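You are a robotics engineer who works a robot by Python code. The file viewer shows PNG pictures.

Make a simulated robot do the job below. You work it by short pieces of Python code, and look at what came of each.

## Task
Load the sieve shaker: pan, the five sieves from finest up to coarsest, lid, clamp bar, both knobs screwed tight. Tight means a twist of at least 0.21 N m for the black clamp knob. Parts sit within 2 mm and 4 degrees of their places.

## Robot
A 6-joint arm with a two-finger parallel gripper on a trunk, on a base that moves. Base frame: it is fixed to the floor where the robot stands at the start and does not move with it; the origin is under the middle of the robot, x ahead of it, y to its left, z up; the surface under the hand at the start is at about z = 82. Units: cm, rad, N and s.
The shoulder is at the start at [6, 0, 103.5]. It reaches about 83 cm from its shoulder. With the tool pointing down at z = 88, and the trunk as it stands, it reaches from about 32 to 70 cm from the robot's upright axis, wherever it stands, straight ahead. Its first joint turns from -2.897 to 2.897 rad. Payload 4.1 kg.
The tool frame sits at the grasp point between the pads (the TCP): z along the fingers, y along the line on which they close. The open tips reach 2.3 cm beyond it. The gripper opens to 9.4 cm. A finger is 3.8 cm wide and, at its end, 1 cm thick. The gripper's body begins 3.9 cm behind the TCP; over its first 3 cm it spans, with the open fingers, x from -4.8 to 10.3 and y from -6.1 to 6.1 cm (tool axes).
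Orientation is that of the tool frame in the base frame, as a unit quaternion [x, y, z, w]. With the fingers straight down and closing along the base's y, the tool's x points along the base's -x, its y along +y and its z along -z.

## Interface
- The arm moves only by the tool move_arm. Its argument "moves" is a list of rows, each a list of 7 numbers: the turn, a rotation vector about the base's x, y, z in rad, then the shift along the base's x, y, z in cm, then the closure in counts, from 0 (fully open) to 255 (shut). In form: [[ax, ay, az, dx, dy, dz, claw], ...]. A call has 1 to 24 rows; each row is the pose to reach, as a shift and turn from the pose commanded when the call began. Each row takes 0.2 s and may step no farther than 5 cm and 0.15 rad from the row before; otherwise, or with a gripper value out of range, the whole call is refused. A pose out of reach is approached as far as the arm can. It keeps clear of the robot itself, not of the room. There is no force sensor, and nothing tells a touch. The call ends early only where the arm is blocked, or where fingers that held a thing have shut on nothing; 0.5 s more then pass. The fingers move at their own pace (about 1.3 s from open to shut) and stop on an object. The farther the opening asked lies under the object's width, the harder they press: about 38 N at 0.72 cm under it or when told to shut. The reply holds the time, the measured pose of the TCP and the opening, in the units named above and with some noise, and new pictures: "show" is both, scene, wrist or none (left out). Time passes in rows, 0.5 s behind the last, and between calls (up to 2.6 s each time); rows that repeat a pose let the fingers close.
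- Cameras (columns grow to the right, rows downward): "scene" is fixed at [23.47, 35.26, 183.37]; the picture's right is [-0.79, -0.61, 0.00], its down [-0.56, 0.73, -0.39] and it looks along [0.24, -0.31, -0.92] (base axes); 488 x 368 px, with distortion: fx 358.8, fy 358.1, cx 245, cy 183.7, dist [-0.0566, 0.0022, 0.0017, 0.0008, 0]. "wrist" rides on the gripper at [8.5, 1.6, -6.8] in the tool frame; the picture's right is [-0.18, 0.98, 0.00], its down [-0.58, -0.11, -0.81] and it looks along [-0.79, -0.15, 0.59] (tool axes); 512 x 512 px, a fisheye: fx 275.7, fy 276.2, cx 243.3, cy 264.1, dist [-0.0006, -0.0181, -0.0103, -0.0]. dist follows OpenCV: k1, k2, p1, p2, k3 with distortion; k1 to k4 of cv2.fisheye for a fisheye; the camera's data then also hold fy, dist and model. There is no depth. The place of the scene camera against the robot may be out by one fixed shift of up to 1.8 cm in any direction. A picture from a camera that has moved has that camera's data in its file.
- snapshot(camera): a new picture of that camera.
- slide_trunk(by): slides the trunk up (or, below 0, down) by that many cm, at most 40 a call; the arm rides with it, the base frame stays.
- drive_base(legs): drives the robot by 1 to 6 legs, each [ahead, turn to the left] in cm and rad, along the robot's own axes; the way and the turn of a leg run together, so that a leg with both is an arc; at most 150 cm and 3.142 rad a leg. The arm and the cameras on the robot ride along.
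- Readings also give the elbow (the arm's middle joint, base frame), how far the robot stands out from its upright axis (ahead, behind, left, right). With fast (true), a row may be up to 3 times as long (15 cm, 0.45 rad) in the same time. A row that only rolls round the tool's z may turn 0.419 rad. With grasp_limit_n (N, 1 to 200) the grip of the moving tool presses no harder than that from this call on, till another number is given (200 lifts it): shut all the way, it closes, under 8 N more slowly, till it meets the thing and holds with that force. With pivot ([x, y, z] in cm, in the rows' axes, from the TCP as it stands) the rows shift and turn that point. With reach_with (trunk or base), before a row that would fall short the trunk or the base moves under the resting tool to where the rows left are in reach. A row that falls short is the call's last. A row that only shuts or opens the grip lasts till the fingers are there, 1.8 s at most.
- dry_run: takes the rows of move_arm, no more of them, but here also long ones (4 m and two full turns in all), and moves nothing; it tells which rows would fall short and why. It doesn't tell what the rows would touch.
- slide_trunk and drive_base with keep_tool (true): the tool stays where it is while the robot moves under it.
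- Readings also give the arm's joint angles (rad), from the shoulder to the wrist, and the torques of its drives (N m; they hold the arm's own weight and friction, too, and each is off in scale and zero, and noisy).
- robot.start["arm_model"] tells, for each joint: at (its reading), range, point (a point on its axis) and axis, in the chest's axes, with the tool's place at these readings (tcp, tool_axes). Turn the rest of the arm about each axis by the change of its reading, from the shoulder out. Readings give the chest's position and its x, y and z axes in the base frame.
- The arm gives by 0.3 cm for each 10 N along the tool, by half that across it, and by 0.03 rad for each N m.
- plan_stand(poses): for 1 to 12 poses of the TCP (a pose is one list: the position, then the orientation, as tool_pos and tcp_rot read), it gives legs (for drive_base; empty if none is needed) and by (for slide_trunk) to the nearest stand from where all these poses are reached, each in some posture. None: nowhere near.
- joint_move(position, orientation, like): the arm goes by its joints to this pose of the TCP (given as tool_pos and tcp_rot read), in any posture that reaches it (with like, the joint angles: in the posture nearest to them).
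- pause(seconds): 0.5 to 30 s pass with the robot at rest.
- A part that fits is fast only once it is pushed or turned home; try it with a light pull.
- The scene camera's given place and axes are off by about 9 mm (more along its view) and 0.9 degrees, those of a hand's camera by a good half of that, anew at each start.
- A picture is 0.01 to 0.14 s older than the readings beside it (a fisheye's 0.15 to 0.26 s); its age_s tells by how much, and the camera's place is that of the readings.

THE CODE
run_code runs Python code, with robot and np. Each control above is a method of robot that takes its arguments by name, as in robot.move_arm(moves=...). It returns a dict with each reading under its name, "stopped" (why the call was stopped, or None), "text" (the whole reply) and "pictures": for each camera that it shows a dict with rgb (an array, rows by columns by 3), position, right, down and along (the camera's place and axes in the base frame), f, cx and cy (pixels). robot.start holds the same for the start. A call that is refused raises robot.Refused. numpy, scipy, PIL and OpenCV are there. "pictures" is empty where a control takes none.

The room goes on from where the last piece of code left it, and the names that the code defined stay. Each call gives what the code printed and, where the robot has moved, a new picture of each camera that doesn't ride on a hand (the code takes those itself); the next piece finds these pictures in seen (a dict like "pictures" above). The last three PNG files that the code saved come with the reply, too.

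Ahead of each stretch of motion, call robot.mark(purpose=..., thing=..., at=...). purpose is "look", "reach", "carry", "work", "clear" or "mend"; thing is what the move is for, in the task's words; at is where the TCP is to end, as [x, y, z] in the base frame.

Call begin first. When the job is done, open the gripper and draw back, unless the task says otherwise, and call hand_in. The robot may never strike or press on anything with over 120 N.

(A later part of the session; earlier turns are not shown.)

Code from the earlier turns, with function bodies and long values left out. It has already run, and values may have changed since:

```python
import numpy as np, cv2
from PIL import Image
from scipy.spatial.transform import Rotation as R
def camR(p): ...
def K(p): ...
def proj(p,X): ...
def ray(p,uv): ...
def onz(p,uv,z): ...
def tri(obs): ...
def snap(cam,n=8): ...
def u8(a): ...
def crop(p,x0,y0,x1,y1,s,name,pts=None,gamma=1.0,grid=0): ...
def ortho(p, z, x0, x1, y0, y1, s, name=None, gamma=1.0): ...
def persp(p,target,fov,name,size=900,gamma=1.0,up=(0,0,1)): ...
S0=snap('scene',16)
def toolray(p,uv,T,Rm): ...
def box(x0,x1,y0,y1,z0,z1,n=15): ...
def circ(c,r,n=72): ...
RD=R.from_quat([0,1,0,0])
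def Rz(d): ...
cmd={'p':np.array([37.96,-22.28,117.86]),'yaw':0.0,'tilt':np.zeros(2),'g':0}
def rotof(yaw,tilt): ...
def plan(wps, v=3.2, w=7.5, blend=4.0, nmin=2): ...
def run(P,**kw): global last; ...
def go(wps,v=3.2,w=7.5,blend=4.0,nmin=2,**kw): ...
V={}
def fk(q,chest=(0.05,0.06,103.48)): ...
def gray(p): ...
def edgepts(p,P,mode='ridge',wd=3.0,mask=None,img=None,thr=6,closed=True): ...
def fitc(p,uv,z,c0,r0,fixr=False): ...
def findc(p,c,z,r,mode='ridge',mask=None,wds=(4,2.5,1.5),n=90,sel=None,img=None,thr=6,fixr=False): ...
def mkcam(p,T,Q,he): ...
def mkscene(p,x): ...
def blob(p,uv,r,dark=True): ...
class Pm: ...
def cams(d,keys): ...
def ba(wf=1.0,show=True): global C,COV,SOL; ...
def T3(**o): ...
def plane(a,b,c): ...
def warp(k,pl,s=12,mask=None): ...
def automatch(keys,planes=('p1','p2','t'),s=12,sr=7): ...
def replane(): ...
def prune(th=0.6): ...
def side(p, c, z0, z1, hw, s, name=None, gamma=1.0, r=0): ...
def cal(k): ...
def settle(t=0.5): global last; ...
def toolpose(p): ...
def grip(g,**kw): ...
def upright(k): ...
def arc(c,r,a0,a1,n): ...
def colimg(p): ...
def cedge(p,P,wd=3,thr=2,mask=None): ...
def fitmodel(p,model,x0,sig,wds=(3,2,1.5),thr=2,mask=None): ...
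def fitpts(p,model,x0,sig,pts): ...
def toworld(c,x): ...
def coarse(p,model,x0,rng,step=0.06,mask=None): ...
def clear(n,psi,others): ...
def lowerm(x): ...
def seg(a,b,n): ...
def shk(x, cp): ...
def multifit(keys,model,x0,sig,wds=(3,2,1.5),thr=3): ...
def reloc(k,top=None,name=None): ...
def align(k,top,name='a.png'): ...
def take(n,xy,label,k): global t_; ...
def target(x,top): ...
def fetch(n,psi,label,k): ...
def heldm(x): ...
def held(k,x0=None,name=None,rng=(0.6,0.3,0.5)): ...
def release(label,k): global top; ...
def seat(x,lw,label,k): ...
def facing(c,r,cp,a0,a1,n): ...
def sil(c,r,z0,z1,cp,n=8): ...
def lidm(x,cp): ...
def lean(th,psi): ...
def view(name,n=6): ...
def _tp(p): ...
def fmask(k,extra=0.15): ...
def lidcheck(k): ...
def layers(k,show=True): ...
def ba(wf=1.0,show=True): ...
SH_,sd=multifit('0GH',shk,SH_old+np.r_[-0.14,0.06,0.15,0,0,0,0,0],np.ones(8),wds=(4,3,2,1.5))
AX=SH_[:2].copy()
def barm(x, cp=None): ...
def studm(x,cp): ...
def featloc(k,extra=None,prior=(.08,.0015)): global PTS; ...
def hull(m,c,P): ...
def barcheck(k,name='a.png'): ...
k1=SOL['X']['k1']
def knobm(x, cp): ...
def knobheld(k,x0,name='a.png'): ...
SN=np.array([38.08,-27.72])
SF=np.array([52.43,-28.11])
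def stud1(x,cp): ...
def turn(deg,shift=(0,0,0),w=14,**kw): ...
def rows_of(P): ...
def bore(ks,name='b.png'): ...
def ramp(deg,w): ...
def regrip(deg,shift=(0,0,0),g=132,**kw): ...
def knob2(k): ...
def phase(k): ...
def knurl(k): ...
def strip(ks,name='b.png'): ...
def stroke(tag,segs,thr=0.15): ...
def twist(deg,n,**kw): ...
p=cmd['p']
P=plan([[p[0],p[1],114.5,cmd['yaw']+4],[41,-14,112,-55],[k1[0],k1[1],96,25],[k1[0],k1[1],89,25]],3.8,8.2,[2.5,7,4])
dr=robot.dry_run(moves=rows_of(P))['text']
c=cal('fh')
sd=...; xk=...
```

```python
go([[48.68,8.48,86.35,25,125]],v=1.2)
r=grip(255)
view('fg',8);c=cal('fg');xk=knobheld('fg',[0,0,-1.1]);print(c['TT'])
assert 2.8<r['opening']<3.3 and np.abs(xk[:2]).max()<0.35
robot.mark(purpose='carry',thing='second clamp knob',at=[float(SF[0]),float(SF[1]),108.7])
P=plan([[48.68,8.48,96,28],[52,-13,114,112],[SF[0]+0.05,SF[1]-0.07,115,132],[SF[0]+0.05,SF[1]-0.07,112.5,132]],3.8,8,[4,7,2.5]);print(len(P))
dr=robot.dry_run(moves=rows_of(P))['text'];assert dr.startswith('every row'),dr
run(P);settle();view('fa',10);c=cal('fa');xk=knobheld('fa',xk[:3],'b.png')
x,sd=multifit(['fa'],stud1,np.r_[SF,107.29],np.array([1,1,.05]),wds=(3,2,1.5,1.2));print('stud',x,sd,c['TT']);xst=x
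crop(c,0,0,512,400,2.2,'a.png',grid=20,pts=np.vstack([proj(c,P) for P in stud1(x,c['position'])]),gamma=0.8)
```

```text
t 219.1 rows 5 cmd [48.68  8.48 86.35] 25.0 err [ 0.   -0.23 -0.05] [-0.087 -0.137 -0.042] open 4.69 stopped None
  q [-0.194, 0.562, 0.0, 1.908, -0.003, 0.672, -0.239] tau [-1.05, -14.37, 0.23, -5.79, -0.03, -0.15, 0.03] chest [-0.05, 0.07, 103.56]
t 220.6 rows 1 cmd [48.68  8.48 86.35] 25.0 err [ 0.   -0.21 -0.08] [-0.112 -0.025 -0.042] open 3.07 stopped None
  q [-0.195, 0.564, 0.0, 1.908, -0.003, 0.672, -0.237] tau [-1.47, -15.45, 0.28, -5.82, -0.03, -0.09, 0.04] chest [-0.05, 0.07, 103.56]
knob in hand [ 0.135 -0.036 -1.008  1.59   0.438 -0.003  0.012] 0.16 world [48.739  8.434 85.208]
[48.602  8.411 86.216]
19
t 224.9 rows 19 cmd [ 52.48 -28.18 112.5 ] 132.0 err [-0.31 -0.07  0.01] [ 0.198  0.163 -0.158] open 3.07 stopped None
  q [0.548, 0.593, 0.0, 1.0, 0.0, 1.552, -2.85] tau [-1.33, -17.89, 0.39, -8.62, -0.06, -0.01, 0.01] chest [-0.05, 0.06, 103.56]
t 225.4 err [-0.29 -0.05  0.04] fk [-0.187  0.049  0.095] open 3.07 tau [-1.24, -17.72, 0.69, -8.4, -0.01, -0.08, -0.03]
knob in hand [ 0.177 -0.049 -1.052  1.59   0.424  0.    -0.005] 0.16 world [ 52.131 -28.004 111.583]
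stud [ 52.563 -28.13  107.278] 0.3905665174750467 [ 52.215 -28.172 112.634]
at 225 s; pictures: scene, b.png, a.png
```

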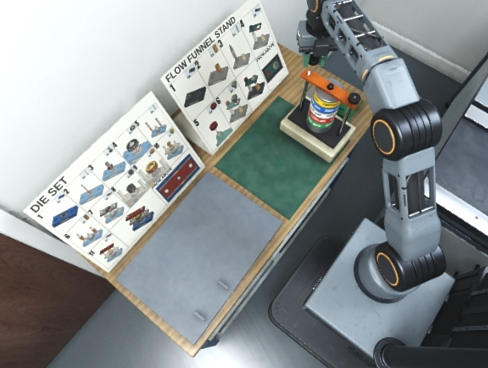

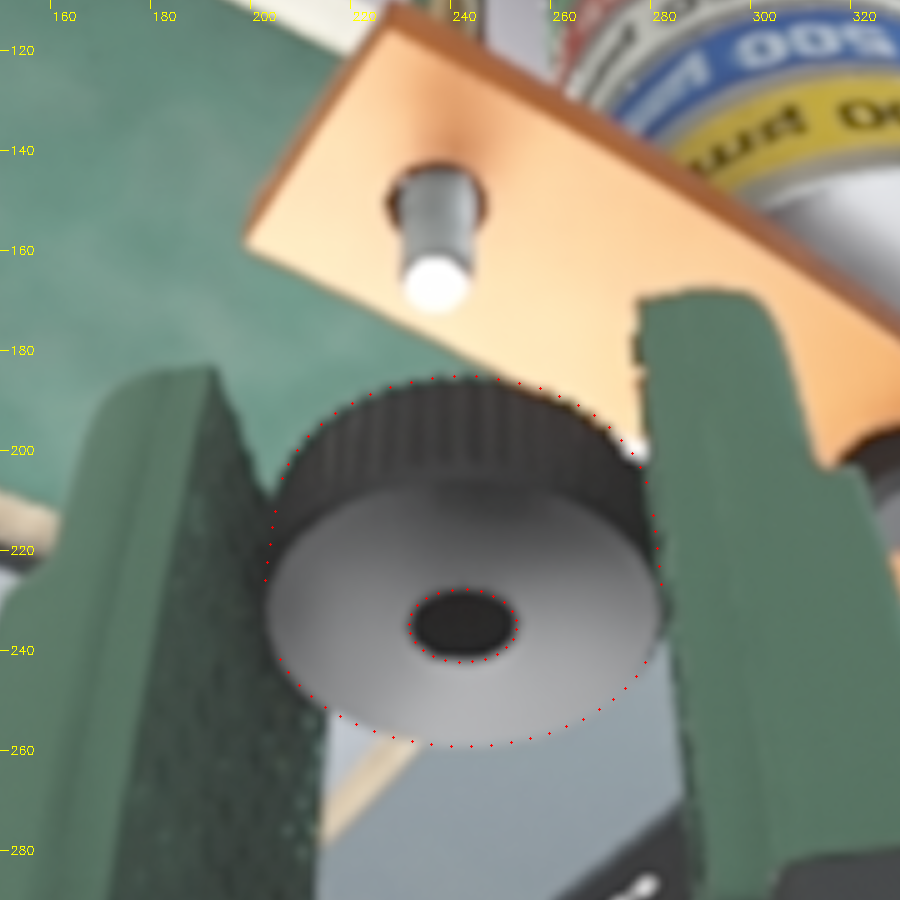

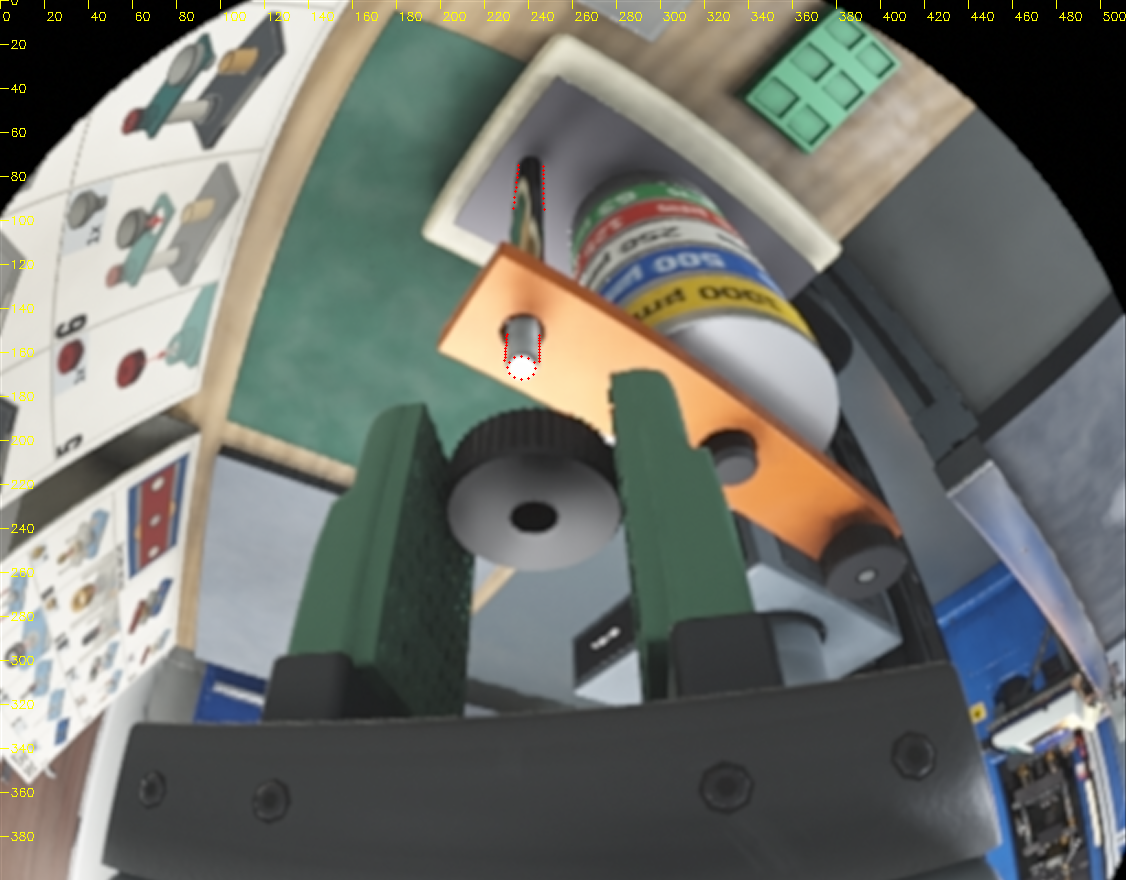

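```python
r=go([[52.66,-28.21,111.0,132],[52.66,-28.21,109.6,132]],v=0.6,blend=0.4)
view('fb',6);c=cal('fb');x=knobheld('fb',xk[:3]);print(c['TT'])
if r['joint torques'][1]<-15.3 and abs(x[2]-xk[2])<0.15 and c['TT'][2]<109.82:
    r=go([[52.65,-28.21,108.45,132]],v=0.45)
    view('fc',6);c=cal('fc');x=knobheld('fc',xk[:3]);print(c['TT'])
```

```text
t 227.1 rows 7 cmd [ 52.66 -28.21 109.6 ] 132.0 err [ 0.15 -0.16  0.06] [ 0.198  0.163 -0.158] open 3.07 stopped None
  q [0.545, 0.607, 0.0, 1.065, 0.0, 1.475, -2.847] tau [-1.09, -17.19, 0.38, -7.12, 0.1, -0.28, -0.08] chest [-0.07, 0.06, 103.56]
knob in hand [ 0.164 -0.044 -1.038  1.59   0.424 -0.003 -0.005] 0.16 world [ 52.635 -28.107 108.665]
[ 52.715 -28.261 109.702]
t 228.3 rows 5 cmd [ 52.65 -28.21 108.45] 132.0 err [-0.17 -0.1   0.02] [ 0.198  0.163 -0.158] open 3.04 stopped None
  q [0.545, 0.604, 0.0, 1.101, 0.002, 1.438, -2.847] tau [-2.16, -14.79, -0.08, -7.3, 0.38, -0.45, 0.0] chest [-0.09, 0.07, 103.57]
knob in hand [ 0.079 -0.019 -0.956  1.59   0.42  -0.004  0.002] 0.17 world [ 52.509 -28.139 107.623]
[ 52.55  -28.214 108.578]
at 228 s; pictures: scene, a.png
```

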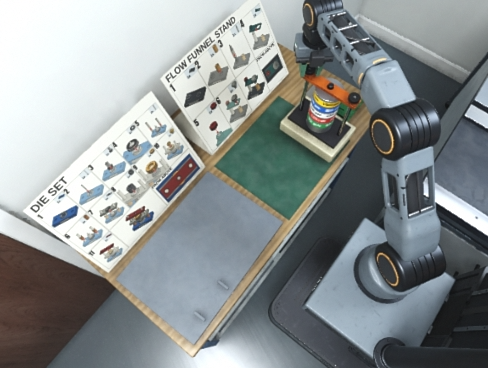

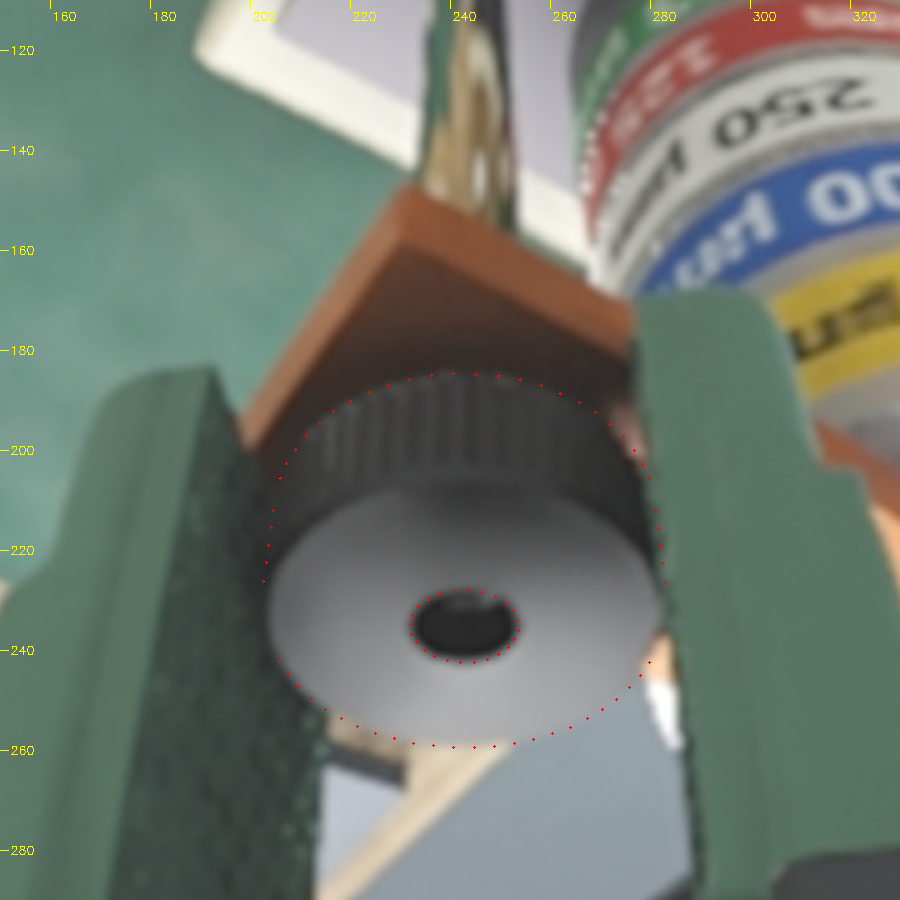

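```python
robot.mark(purpose='work',thing='second clamp knob',at=[52.52,-28.15,108.2])
def screw(deg,cen,ecc=0.0,dz=None,w=16,**kw):
    dz=-0.125*deg/360 if dz is None else dz;ys=ramp(deg,w);y0=cmd['yaw'];P=[]
    for y in ys:
        a=np.radians(y0-y);P.append([cen[0]-ecc*np.cos(a),cen[1]-ecc*np.sin(a),cmd['p'][2]+dz*y/deg,y0-y,255,0,0])
    try:return run(np.array(P),**kw)
    except robot.Refused as e:
        print('refused:',e);return turn(-deg,np.r_[np.array(cen)-cmd['p'][:2],dz*0.6],w,**kw)
CF=np.array([52.57,-28.15])
r=screw(326,CF,0.07,-0.08)
view('fd',6);c=cal('fd');x=knobheld('fd',[0.08,-0.03,-1.0]);print(c['TT'],phase('fc'),phase('fd'));strip(['fc','fd','nd','ni'])
```

```text
t 233.1 rows 22 cmd [ 52.638 -28.167 108.37 ] -194.0 err [-0.098 -0.043 -0.01 ] [ 0.     0.    -0.136] open 3.03 stopped None
  q [0.545, 0.599, 0.0, 1.114, 0.0, 1.429, 2.843] tau [-1.16, -16.03, 0.16, -7.07, -0.19, -0.24, 0.03] chest [-0.08, 0.08, 103.56]
knob in hand [ 0.1   -0.03  -0.979  1.59   0.434 -0.007  0.01 ] 0.26 world [ 52.426 -28.071 107.462]
[ 52.515 -28.125 108.442] (133, np.float64(0.85)) (149, np.float64(0.47))
at 233 s; pictures: scene, a.png, b.png
```

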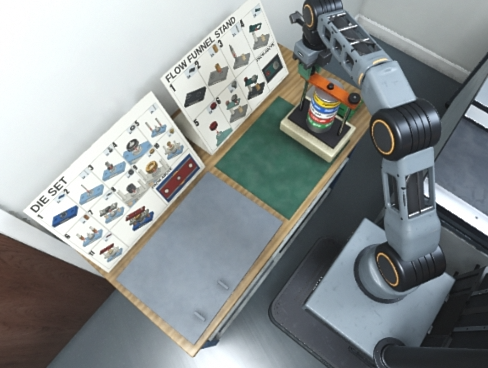

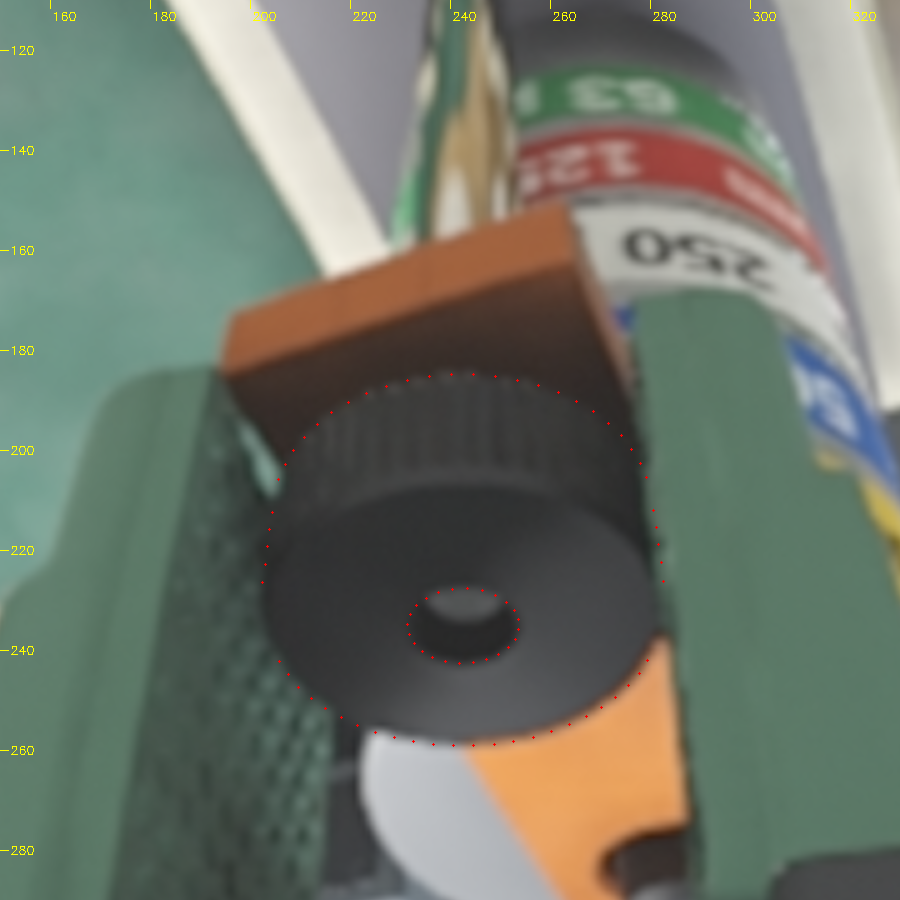

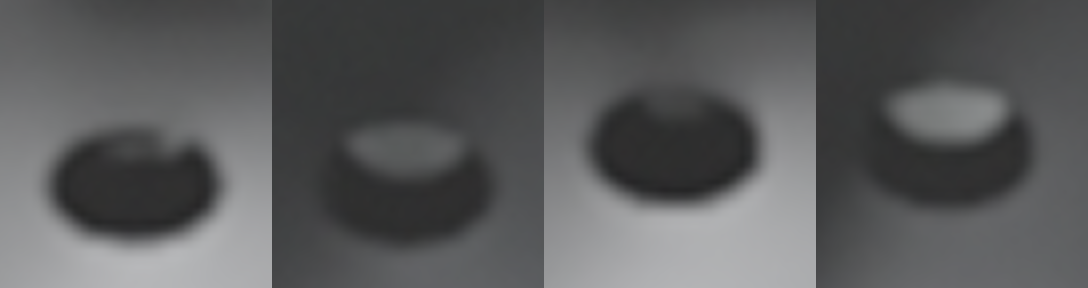

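```python
ks=['fd']
for i in range(3):
    r=regrip(326,np.r_[CF-cmd['p'][:2],0.15 if i==0 else 0.0])
    if r['stopped'] or not 2.8<r['opening']<3.3:break
    k='fe%d'%i;view(k,6);cal(k);u,x=knob2(k);zk=107.5-0.113*i-C[k]['TT'][2];ecc=float(np.clip(x[0]-(zk+1.1)*1.05,-0.15,0.15));print('ecc',ecc,x[:3],zk)
    r=screw(326,CF,ecc*0.7)
    k='ff%d'%i;view(k,6);cal(k);ks.append(k);print(C[k]['TT'],phase('fe%d'%i),phase(k))
    if r['joint torques'][6]>0.15 or r['stopped']:break
strip(ks+['ni','nk2','nm3','no3'])
```

```text
t 238.9 rows 19 cmd [ 52.57 -28.15 108.52] 132.0 err [ 0.07 -0.06  0.06] [ 0.105 -0.047  0.203] open 3.12 stopped None
  q [0.546, 0.6, 0.0, 1.108, 0.002, 1.433, -2.854] tau [-1.39, -17.39, 0.38, -8.21, -0.08, -0.12, -0.04] chest [-0.05, 0.06, 103.56]
ecc 0.15 [ 0.261 -0.054 -1.1  ] -1.0675520913323453
t 243.7 rows 22 cmd [ 52.672 -28.175 108.407] -194.0 err [-0.012 -0.055 -0.027] [ 0.114 -0.014  0.105] open 3.12 stopped None
  q [0.545, 0.604, 0.0, 1.108, 0.002, 1.433, 2.838] tau [-1.36, -18.34, 0.22, -7.97, 0.04, -0.26, 0.02] chest [-0.05, 0.06, 103.56]
[ 52.643 -28.154 108.358] (-41, np.float64(1.01)) (-45, np.float64(0.6))
t 249.4 rows 19 cmd [ 52.57  -28.15  108.407] 132.0 err [-0.09  -0.08  -0.107] [0.035 0.361 0.203] open 3.06 stopped None
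  q [0.543, 0.599, 0.0, 1.115, -0.002, 1.431, -2.85] tau [-1.47, -17.93, 0.32, -8.09, -0.02, -0.12, 0.01] chest [-0.05, 0.06, 103.56]
ecc 0.06937224183707116 [ 0.159 -0.041 -1.1  ] -1.0144190630641106
t 254.3 rows 22 cmd [ 52.617 -28.162 108.294] -194.0 err [-0.017 -0.088 -0.024] [0.255 0.199 0.105] open 3.06 stopped None
  q [0.546, 0.604, 0.0, 1.11, 0.002, 1.433, 2.836] tau [-1.5, -17.94, 0.46, -9.08, 0.14, -0.38, -0.06] chest [-0.06, 0.05, 103.56]
[ 52.548 -28.205 108.299] (162, np.float64(1.19)) (142, np.float64(0.46))
t 260.0 rows 19 cmd [ 52.57  -28.15  108.294] 132.0 err [-0.04  -0.04  -0.094] [0.093 0.209 0.203] open 2.91 stopped None
  q [0.545, 0.602, 0.0, 1.117, 0.0, 1.426, -2.85] tau [-2.86, -17.35, 0.08, -8.96, 0.57, -0.31, -0.05] chest [-0.07, 0.05, 103.56]
ecc 0.043528852312806676 [ 0.294 -0.063 -1.1  ] -0.8615534914157905
t 265.2 rows 22 cmd [ 52.6   -28.157 108.18 ] -194.0 err [-0.01  -0.073 -0.28 ] [0.241 0.086 0.333] open 2.89 stopped None
  q [0.545, 0.602, 0.0, 1.121, 0.0, 1.422, 2.836] tau [-1.02, -20.69, 0.39, -10.45, 0.17, -0.27, -0.1] chest [-0.04, 0.05, 103.56]
[ 52.553 -28.169 108.012] (1, np.float64(0.82)) (-18, np.float64(0.37))
at 265 s; pictures: scene, b.png
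```

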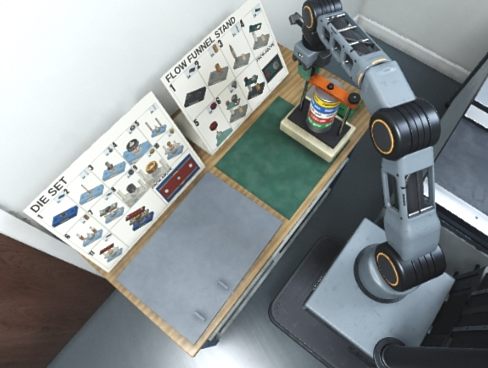

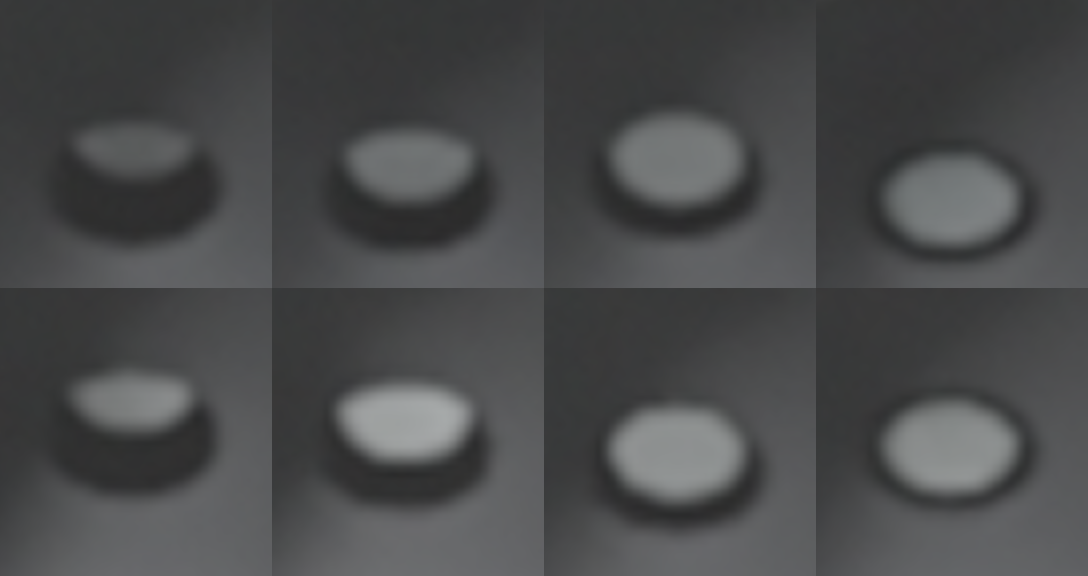

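```python
r=regrip(326,np.r_[CF-cmd['p'][:2],0.1],grasp_limit_n=30)
view('fi',6);cal('fi');ks=['fi'];print(phase('fi'))
r=screw(150,CF,0.03)
for i in range(7):
    k='fj%d'%i;view(k,6);cal(k);ks.append(k)
    if r['joint torques'][6]>0.36 or r['stopped'] or cmd['yaw']<-170:break
    r=twist(-24.4,3)
settle();print(np.degrees((R.from_quat(last['tcp_rot'])*(Rz(cmd['yaw'])*RD).inv()).as_rotvec()))
view('fk',8);cal('fk');strip(ks+['fk','ns']);crop(C['fk'],0,0,512,400,2.2,'a.png',gamma=0.8)
```

```text
t 271.2 rows 19 cmd [ 52.57 -28.15 108.28] 132.0 err [0.03 0.02 0.03] [0.151 0.058 0.203] open 3.02 stopped None
  q [0.545, 0.599, 0.0, 1.119, 0.002, 1.426, -2.85] tau [-1.31, -16.11, 0.34, -7.21, -0.12, -0.19, -0.03] chest [-0.05, 0.06, 103.56]
(111, np.float64(1.18))
t 273.9 rows 11 cmd [ 52.541 -28.141 108.228] -18.0 err [-0.091 -0.019 -0.018] [-0.018 -0.113  0.281] open 2.88 stopped None
  q [0.545, 0.595, 0.0, 1.126, 0.0, 1.421, -0.236] tau [-1.02, -16.39, 0.06, -7.35, -0.08, 0.06, 0.15] chest [-0.06, 0.06, 103.56]
t 274.9 rows 3 cmd [ 52.541 -28.141 108.228] -42.4 err [-0.091  0.001 -0.028] [0.041 0.107 0.926] open 2.88 stopped None
  q [0.545, 0.595, 0.0, 1.126, -0.002, 1.421, 0.18] tau [-0.65, -17.5, 0.34, -8.11, 0.15, -0.06, 0.5] chest [-0.05, 0.06, 103.56]
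t 275.4 err [-0.091  0.001 -0.028] fk [-0.044 -0.005 -0.075] open 2.87 tau [-0.78, -17.35, 0.52, -8.15, -0.25, 0.0, 0.37]
[0.    0.    0.671]
at 275 s; pictures: scene, b.png, a.png
```

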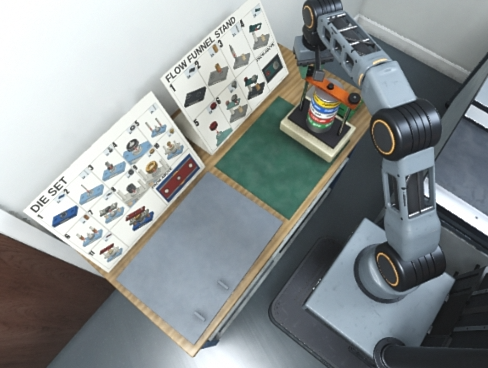

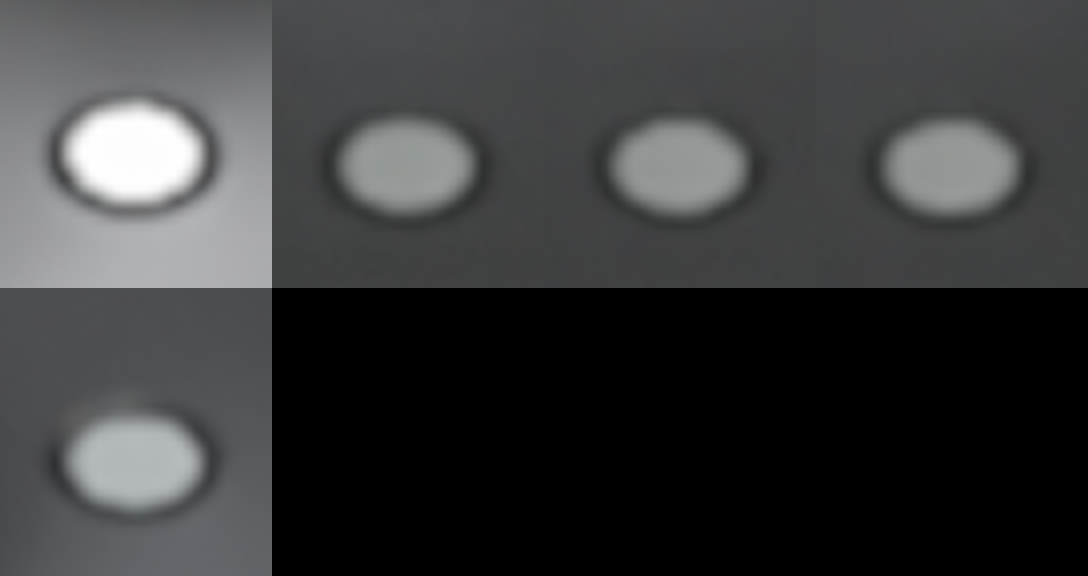

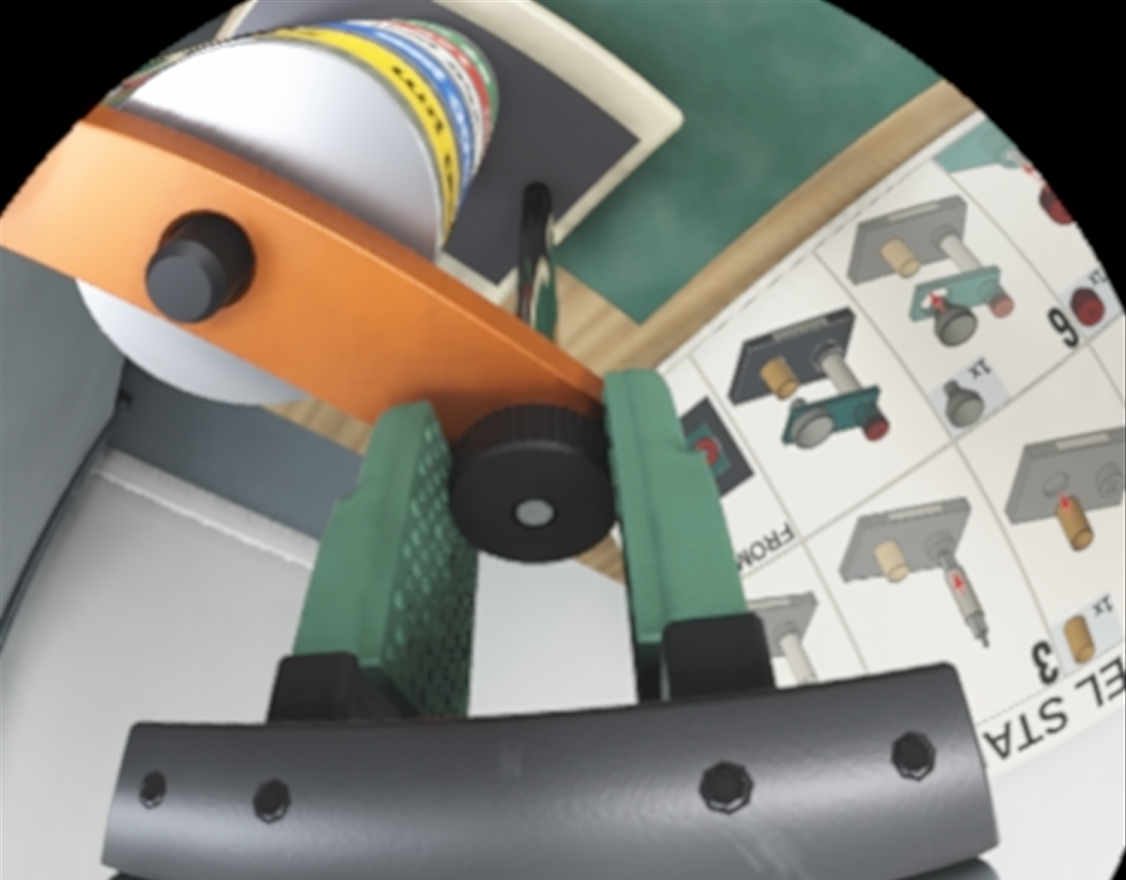

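```python
KS=['ne','nt','np0','na','ni','fa','ff1','fi','fk','nl','np1']
def ownmask(k):
    c=cal(k);m=fmask(k,0.25)
    for x0 in np.arange(-9,9,1.5):hull(m,c,np.r_[45.3,-27.92,0]+Rz(-1.6).apply(box(x0,x0+1.6,-1.85,1.85,104.3,105.7,4)))
    for q in(SN,SF):
        hull(m,c,np.r_[circ((*q,105.4),1.9),circ((*q,107.7),1.9)]);hull(m,c,np.r_[circ((*q,103.4),1.2),circ((*q,104.6),1.2)])
    hull(m,c,np.r_[circ(c['TT']-[0,0,1],1.9),circ(c['TT']-[0,0,2.4],1.9)])
    m0=m.copy();reloc(k,104.6);c=C[k]
    for q in(SN,SF):
        if np.linalg.norm(c['position'][:2]-q)<np.linalg.norm(c['position'][:2]-AX):
            for z in np.arange(88.4,104,2):hull(m0,c,np.r_[circ((*q,z),.8),circ((*q,z+2),.8)])
    V[k]['mask']=m0
for k in KS:ownmask(k)
RES={}
for i,n in enumerate(['green','red','grey','blue','yellow']):
    z=SH_[2]+2.6*(i+2)
    mod=lambda x,cp:[facing((x[0],x[1],z+x[2]),4.0,cp,-55,55,40),facing((x[0],x[1],z+x[3]),4.0,cp,-55,55,40)]
    x,sd=multifit(KS,mod,np.r_[AX,-0.3,-2.3],np.array([1,1,.1,.1]),wds=(1.8,1.5,1.2),thr=3);print(n,x[:2]-AX,x[2:],round(sd,2));RES[n]=(z,x)
x,sd=multifit(KS,lambda x,cp:[facing((x[0],x[1],x[2]),4.0,cp,-65,65,40)]+sil(x[:2],4.0,88.6,90.8,cp),np.r_[AX,88.45],np.array([1,1,.1]),wds=(2,1.5,1.2),thr=1.5);print('pan',x[:2]-AX,x[2],sd)
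x,sd=multifit(KS,lambda x,cp:[arc(x[:3],x[3],0,357,120)],np.r_[AX,104.5,3.98],np.array([1,1,.1,.02]),wds=(3,2,1.5),thr=3);print('lid',x[:2]-AX,x[2:],sd)
for j,k in enumerate(('fa','nt')):
    c=C[k];P=np.vstack([facing((x[0],x[1],z+d),4.0,c['position'],-55,55,16) for z,x in RES.values() for d in x[2:]])
    crop(c,230,10,440,190,5,'ab'[j]+'.png',pts=proj(c,P))
```

```text
reloc ne [ 0.134 -0.261  0.058] [ 0.682 -0.033  2.21 ] 99 0.2 TT-cmd [ 0.111 -0.176  0.254]
reloc nt [-0.041 -0.042  0.035] [-0.054 -0.03   0.046] 133 0.16 TT-cmd [-0.014  0.061  0.005]
reloc np0 [0.201 0.061 0.077] [-0.001 -0.016  0.905] 96 0.16 TT-cmd [0.173 0.037 0.056]
reloc na [-0.073 -0.005  0.065] [-0.047  0.011 -0.054] 124 0.17 TT-cmd [-0.068  0.064  0.315]
reloc ni [-0.053  0.01  -0.011] [ 0.035 -0.004  0.707] 57 0.11 TT-cmd [-0.159 -0.034  0.198]
reloc fa [-0.045 -0.048 -0.217] [-0.034  0.331  0.077] 116 0.24 TT-cmd [-0.31  -0.041 -0.083]
reloc ff1 [-0.245  0.319  0.02 ] [-1.112  0.016  0.51 ] 109 0.21 TT-cmd [-0.314  0.275  0.025]
reloc fi [-0.087  0.013 -0.261] [-0.007  0.48   0.223] 135 0.29 TT-cmd [-0.088  0.022 -0.237]
reloc fk [0.015 0.007 0.075] [ 0.029 -0.063 -0.   ] 89 0.17 TT-cmd [-0.122  0.037  0.11 ]
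reloc nl [-0.061 -0.012  0.079] [-0.027  0.077 -0.023] 133 0.29 TT-cmd [-0.057  0.    -0.034]
reloc np1 [-0.002 -0.036 -0.024] [ 0.012 -0.12   0.049] 132 0.16 TT-cmd [-0.004 -0.02  -0.028]
green [0.051 0.01 ] [-0.134 -2.039] 0.72
red [0.025 0.053] [ 0.127 -2.388] 0.41
grey [0.024 0.067] [-0.307 -2.456] 0.43
blue [-0.054  0.004] [-0.399 -2.387] 0.58
yellow [-0.012 -0.03 ] [-0.369 -2.442] 0.43
pan [0.03 0.06] 88.69112113495176 0.46214032026782975
lid [ 0.036 -0.025] [104.388   4.019] 0.6451824841040803
at 275 s; pictures: a.png, b.png
```

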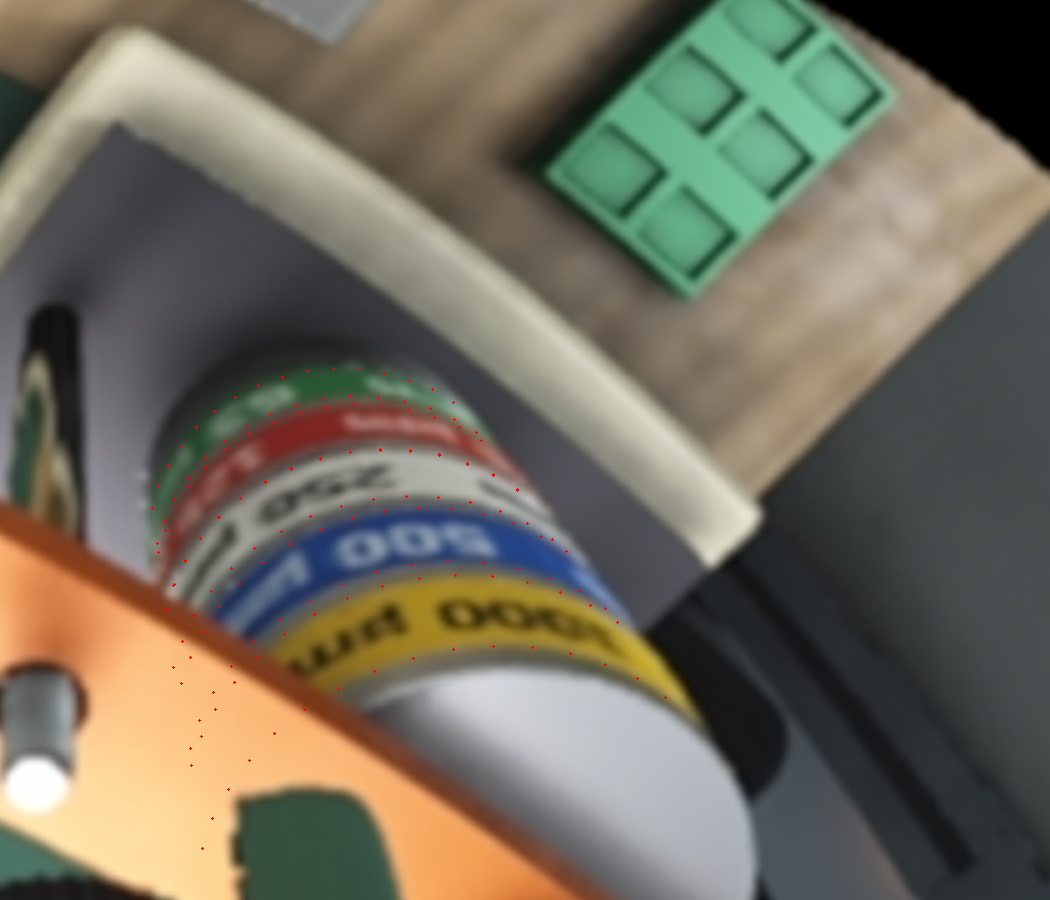

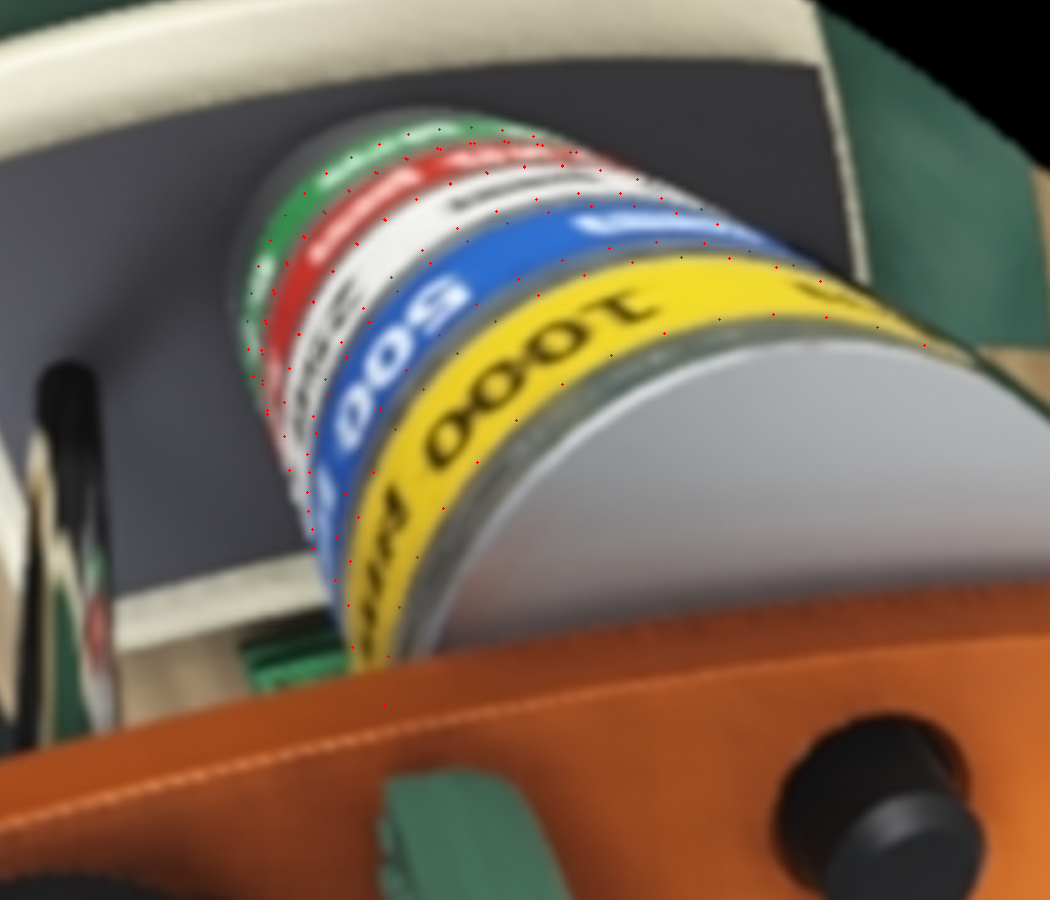

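```python
robot.mark(purpose='clear',thing='second clamp knob',at=[40,-24,120])
grip(110)
p=cmd['p'];P=plan([[p[0]-0.2,p[1]+0.1,115.5,cmd['yaw'],60],[40,-24,120,-36,0]],3.0,8,[3.0])
dr=robot.dry_run(moves=rows_of(P))['text'];assert dr.startswith('every row'),dr
run(P)
view('end',8);c=cal('end');SE=snap('scene',12)
crop(c,0,0,512,400,2.2,'a.png',gamma=0.85)
Image.fromarray(np.hstack([crop(S,265,50,385,175,5,'b.png') for S in(S0,SE)])).save('b.png')
Image.fromarray(cv2.resize(u8(np.abs(SE['rgb']-S0['rgb']*SE['rgb'][:150,:250].mean()/S0['rgb'][:150,:250].mean())*3),None,fx=2,fy=2)).save('c.png')
```

```text
t 276.3 rows 1 cmd [ 52.541 -28.141 108.228] -42.4 err [-0.091 -0.009 -0.038] [0.    0.    0.202] open 5.36 stopped None
  q [0.545, 0.595, 0.0, 1.126, 0.0, 1.421, 0.192] tau [-1.24, -18.01, 0.01, -8.03, -0.01, -0.05, -0.01] chest [-0.05, 0.06, 103.56]
t 278.6 rows 9 cmd [ 40. -24. 120.] -36.0 err [-0.19  0.06 -0.1 ] [ 0.074 -0.144 -0.   ] open 9.25 stopped None
  q [0.614, 0.133, 0.0, 1.438, 0.003, 1.571, 0.014] tau [-0.71, -10.27, 0.21, -8.14, -0.1, 0.0, -0.04] chest [-0.04, 0.07, 103.56]
at 279 s; pictures: scene, a.png, b.png, c.png
```

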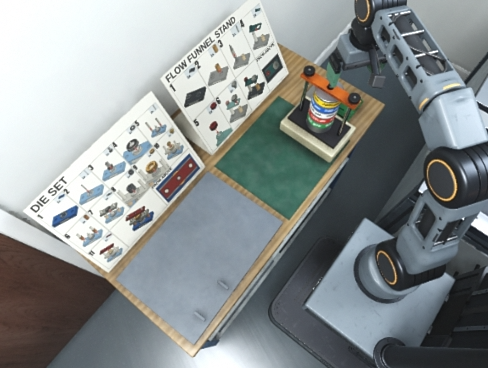

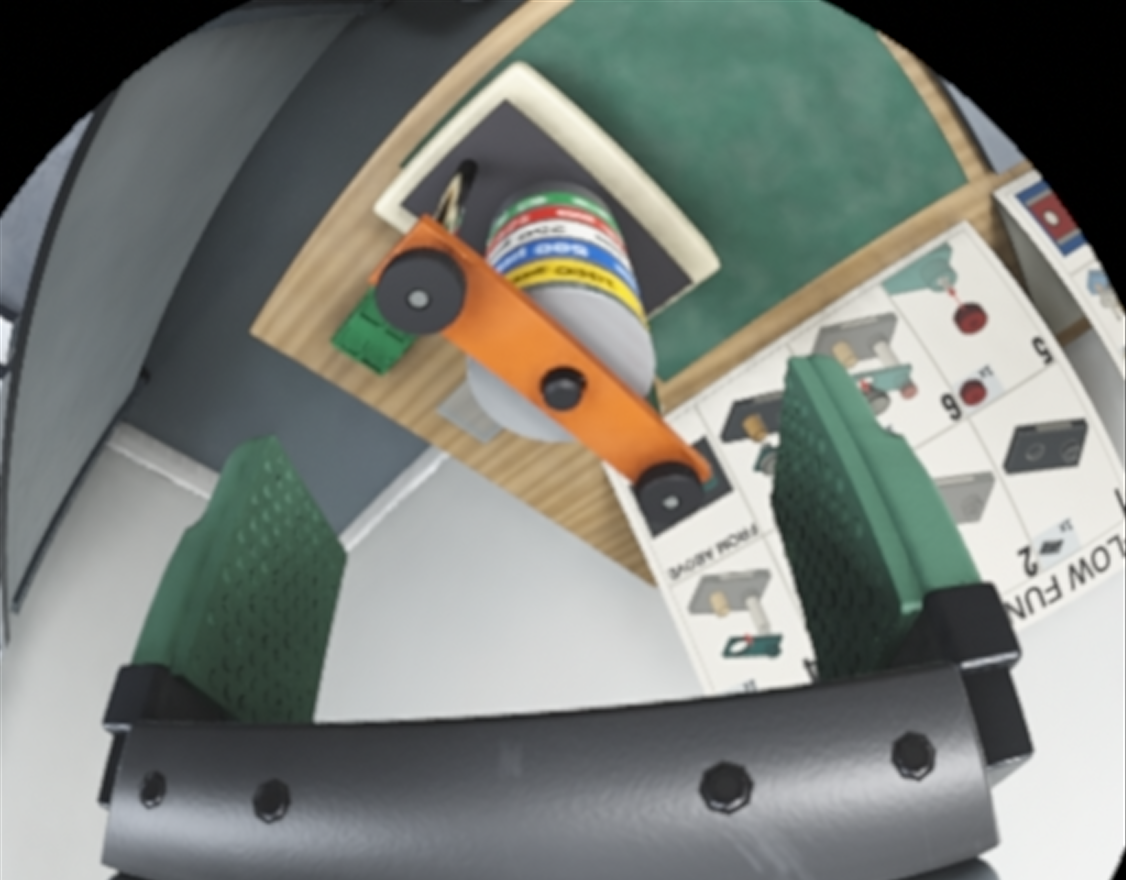

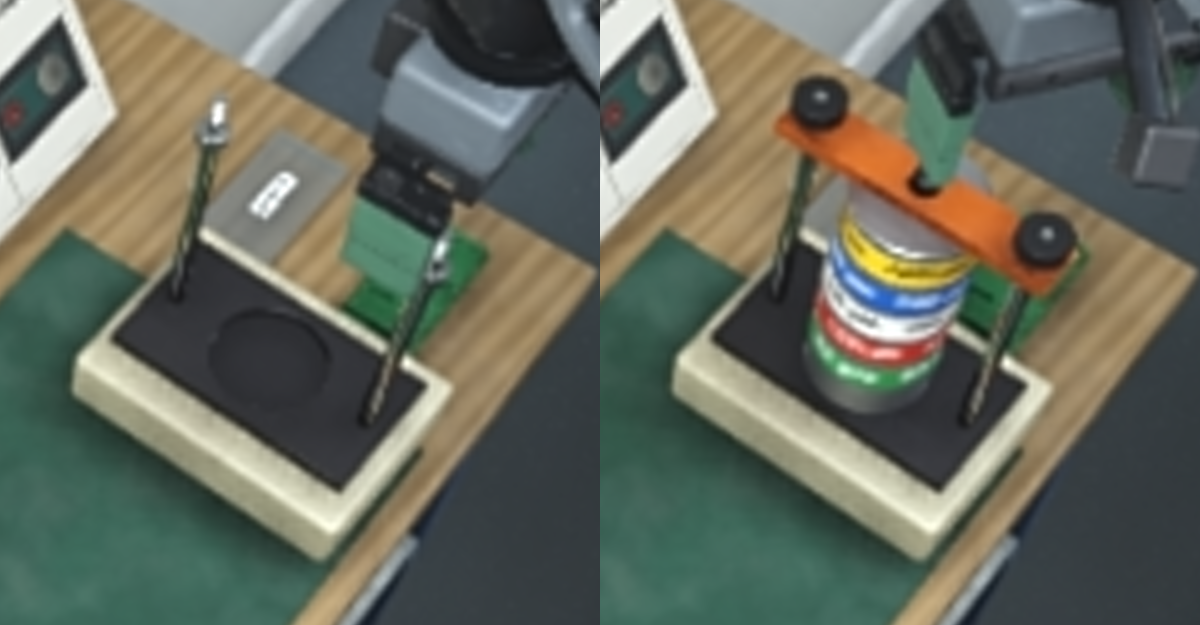

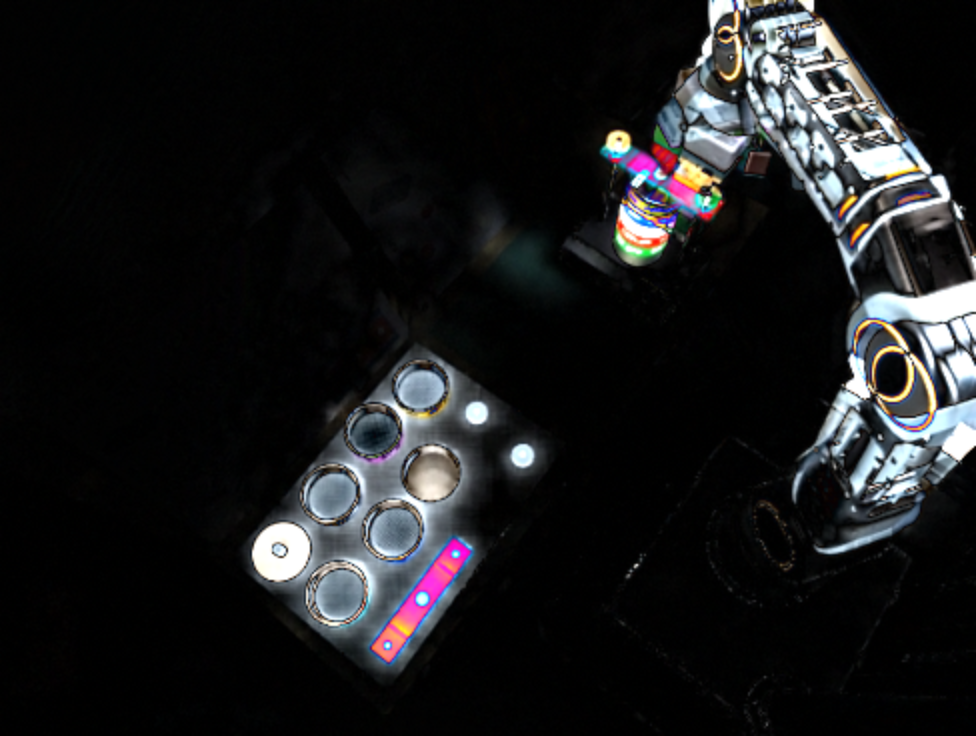

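Request:
hand_in()

```text
Handed in.
```

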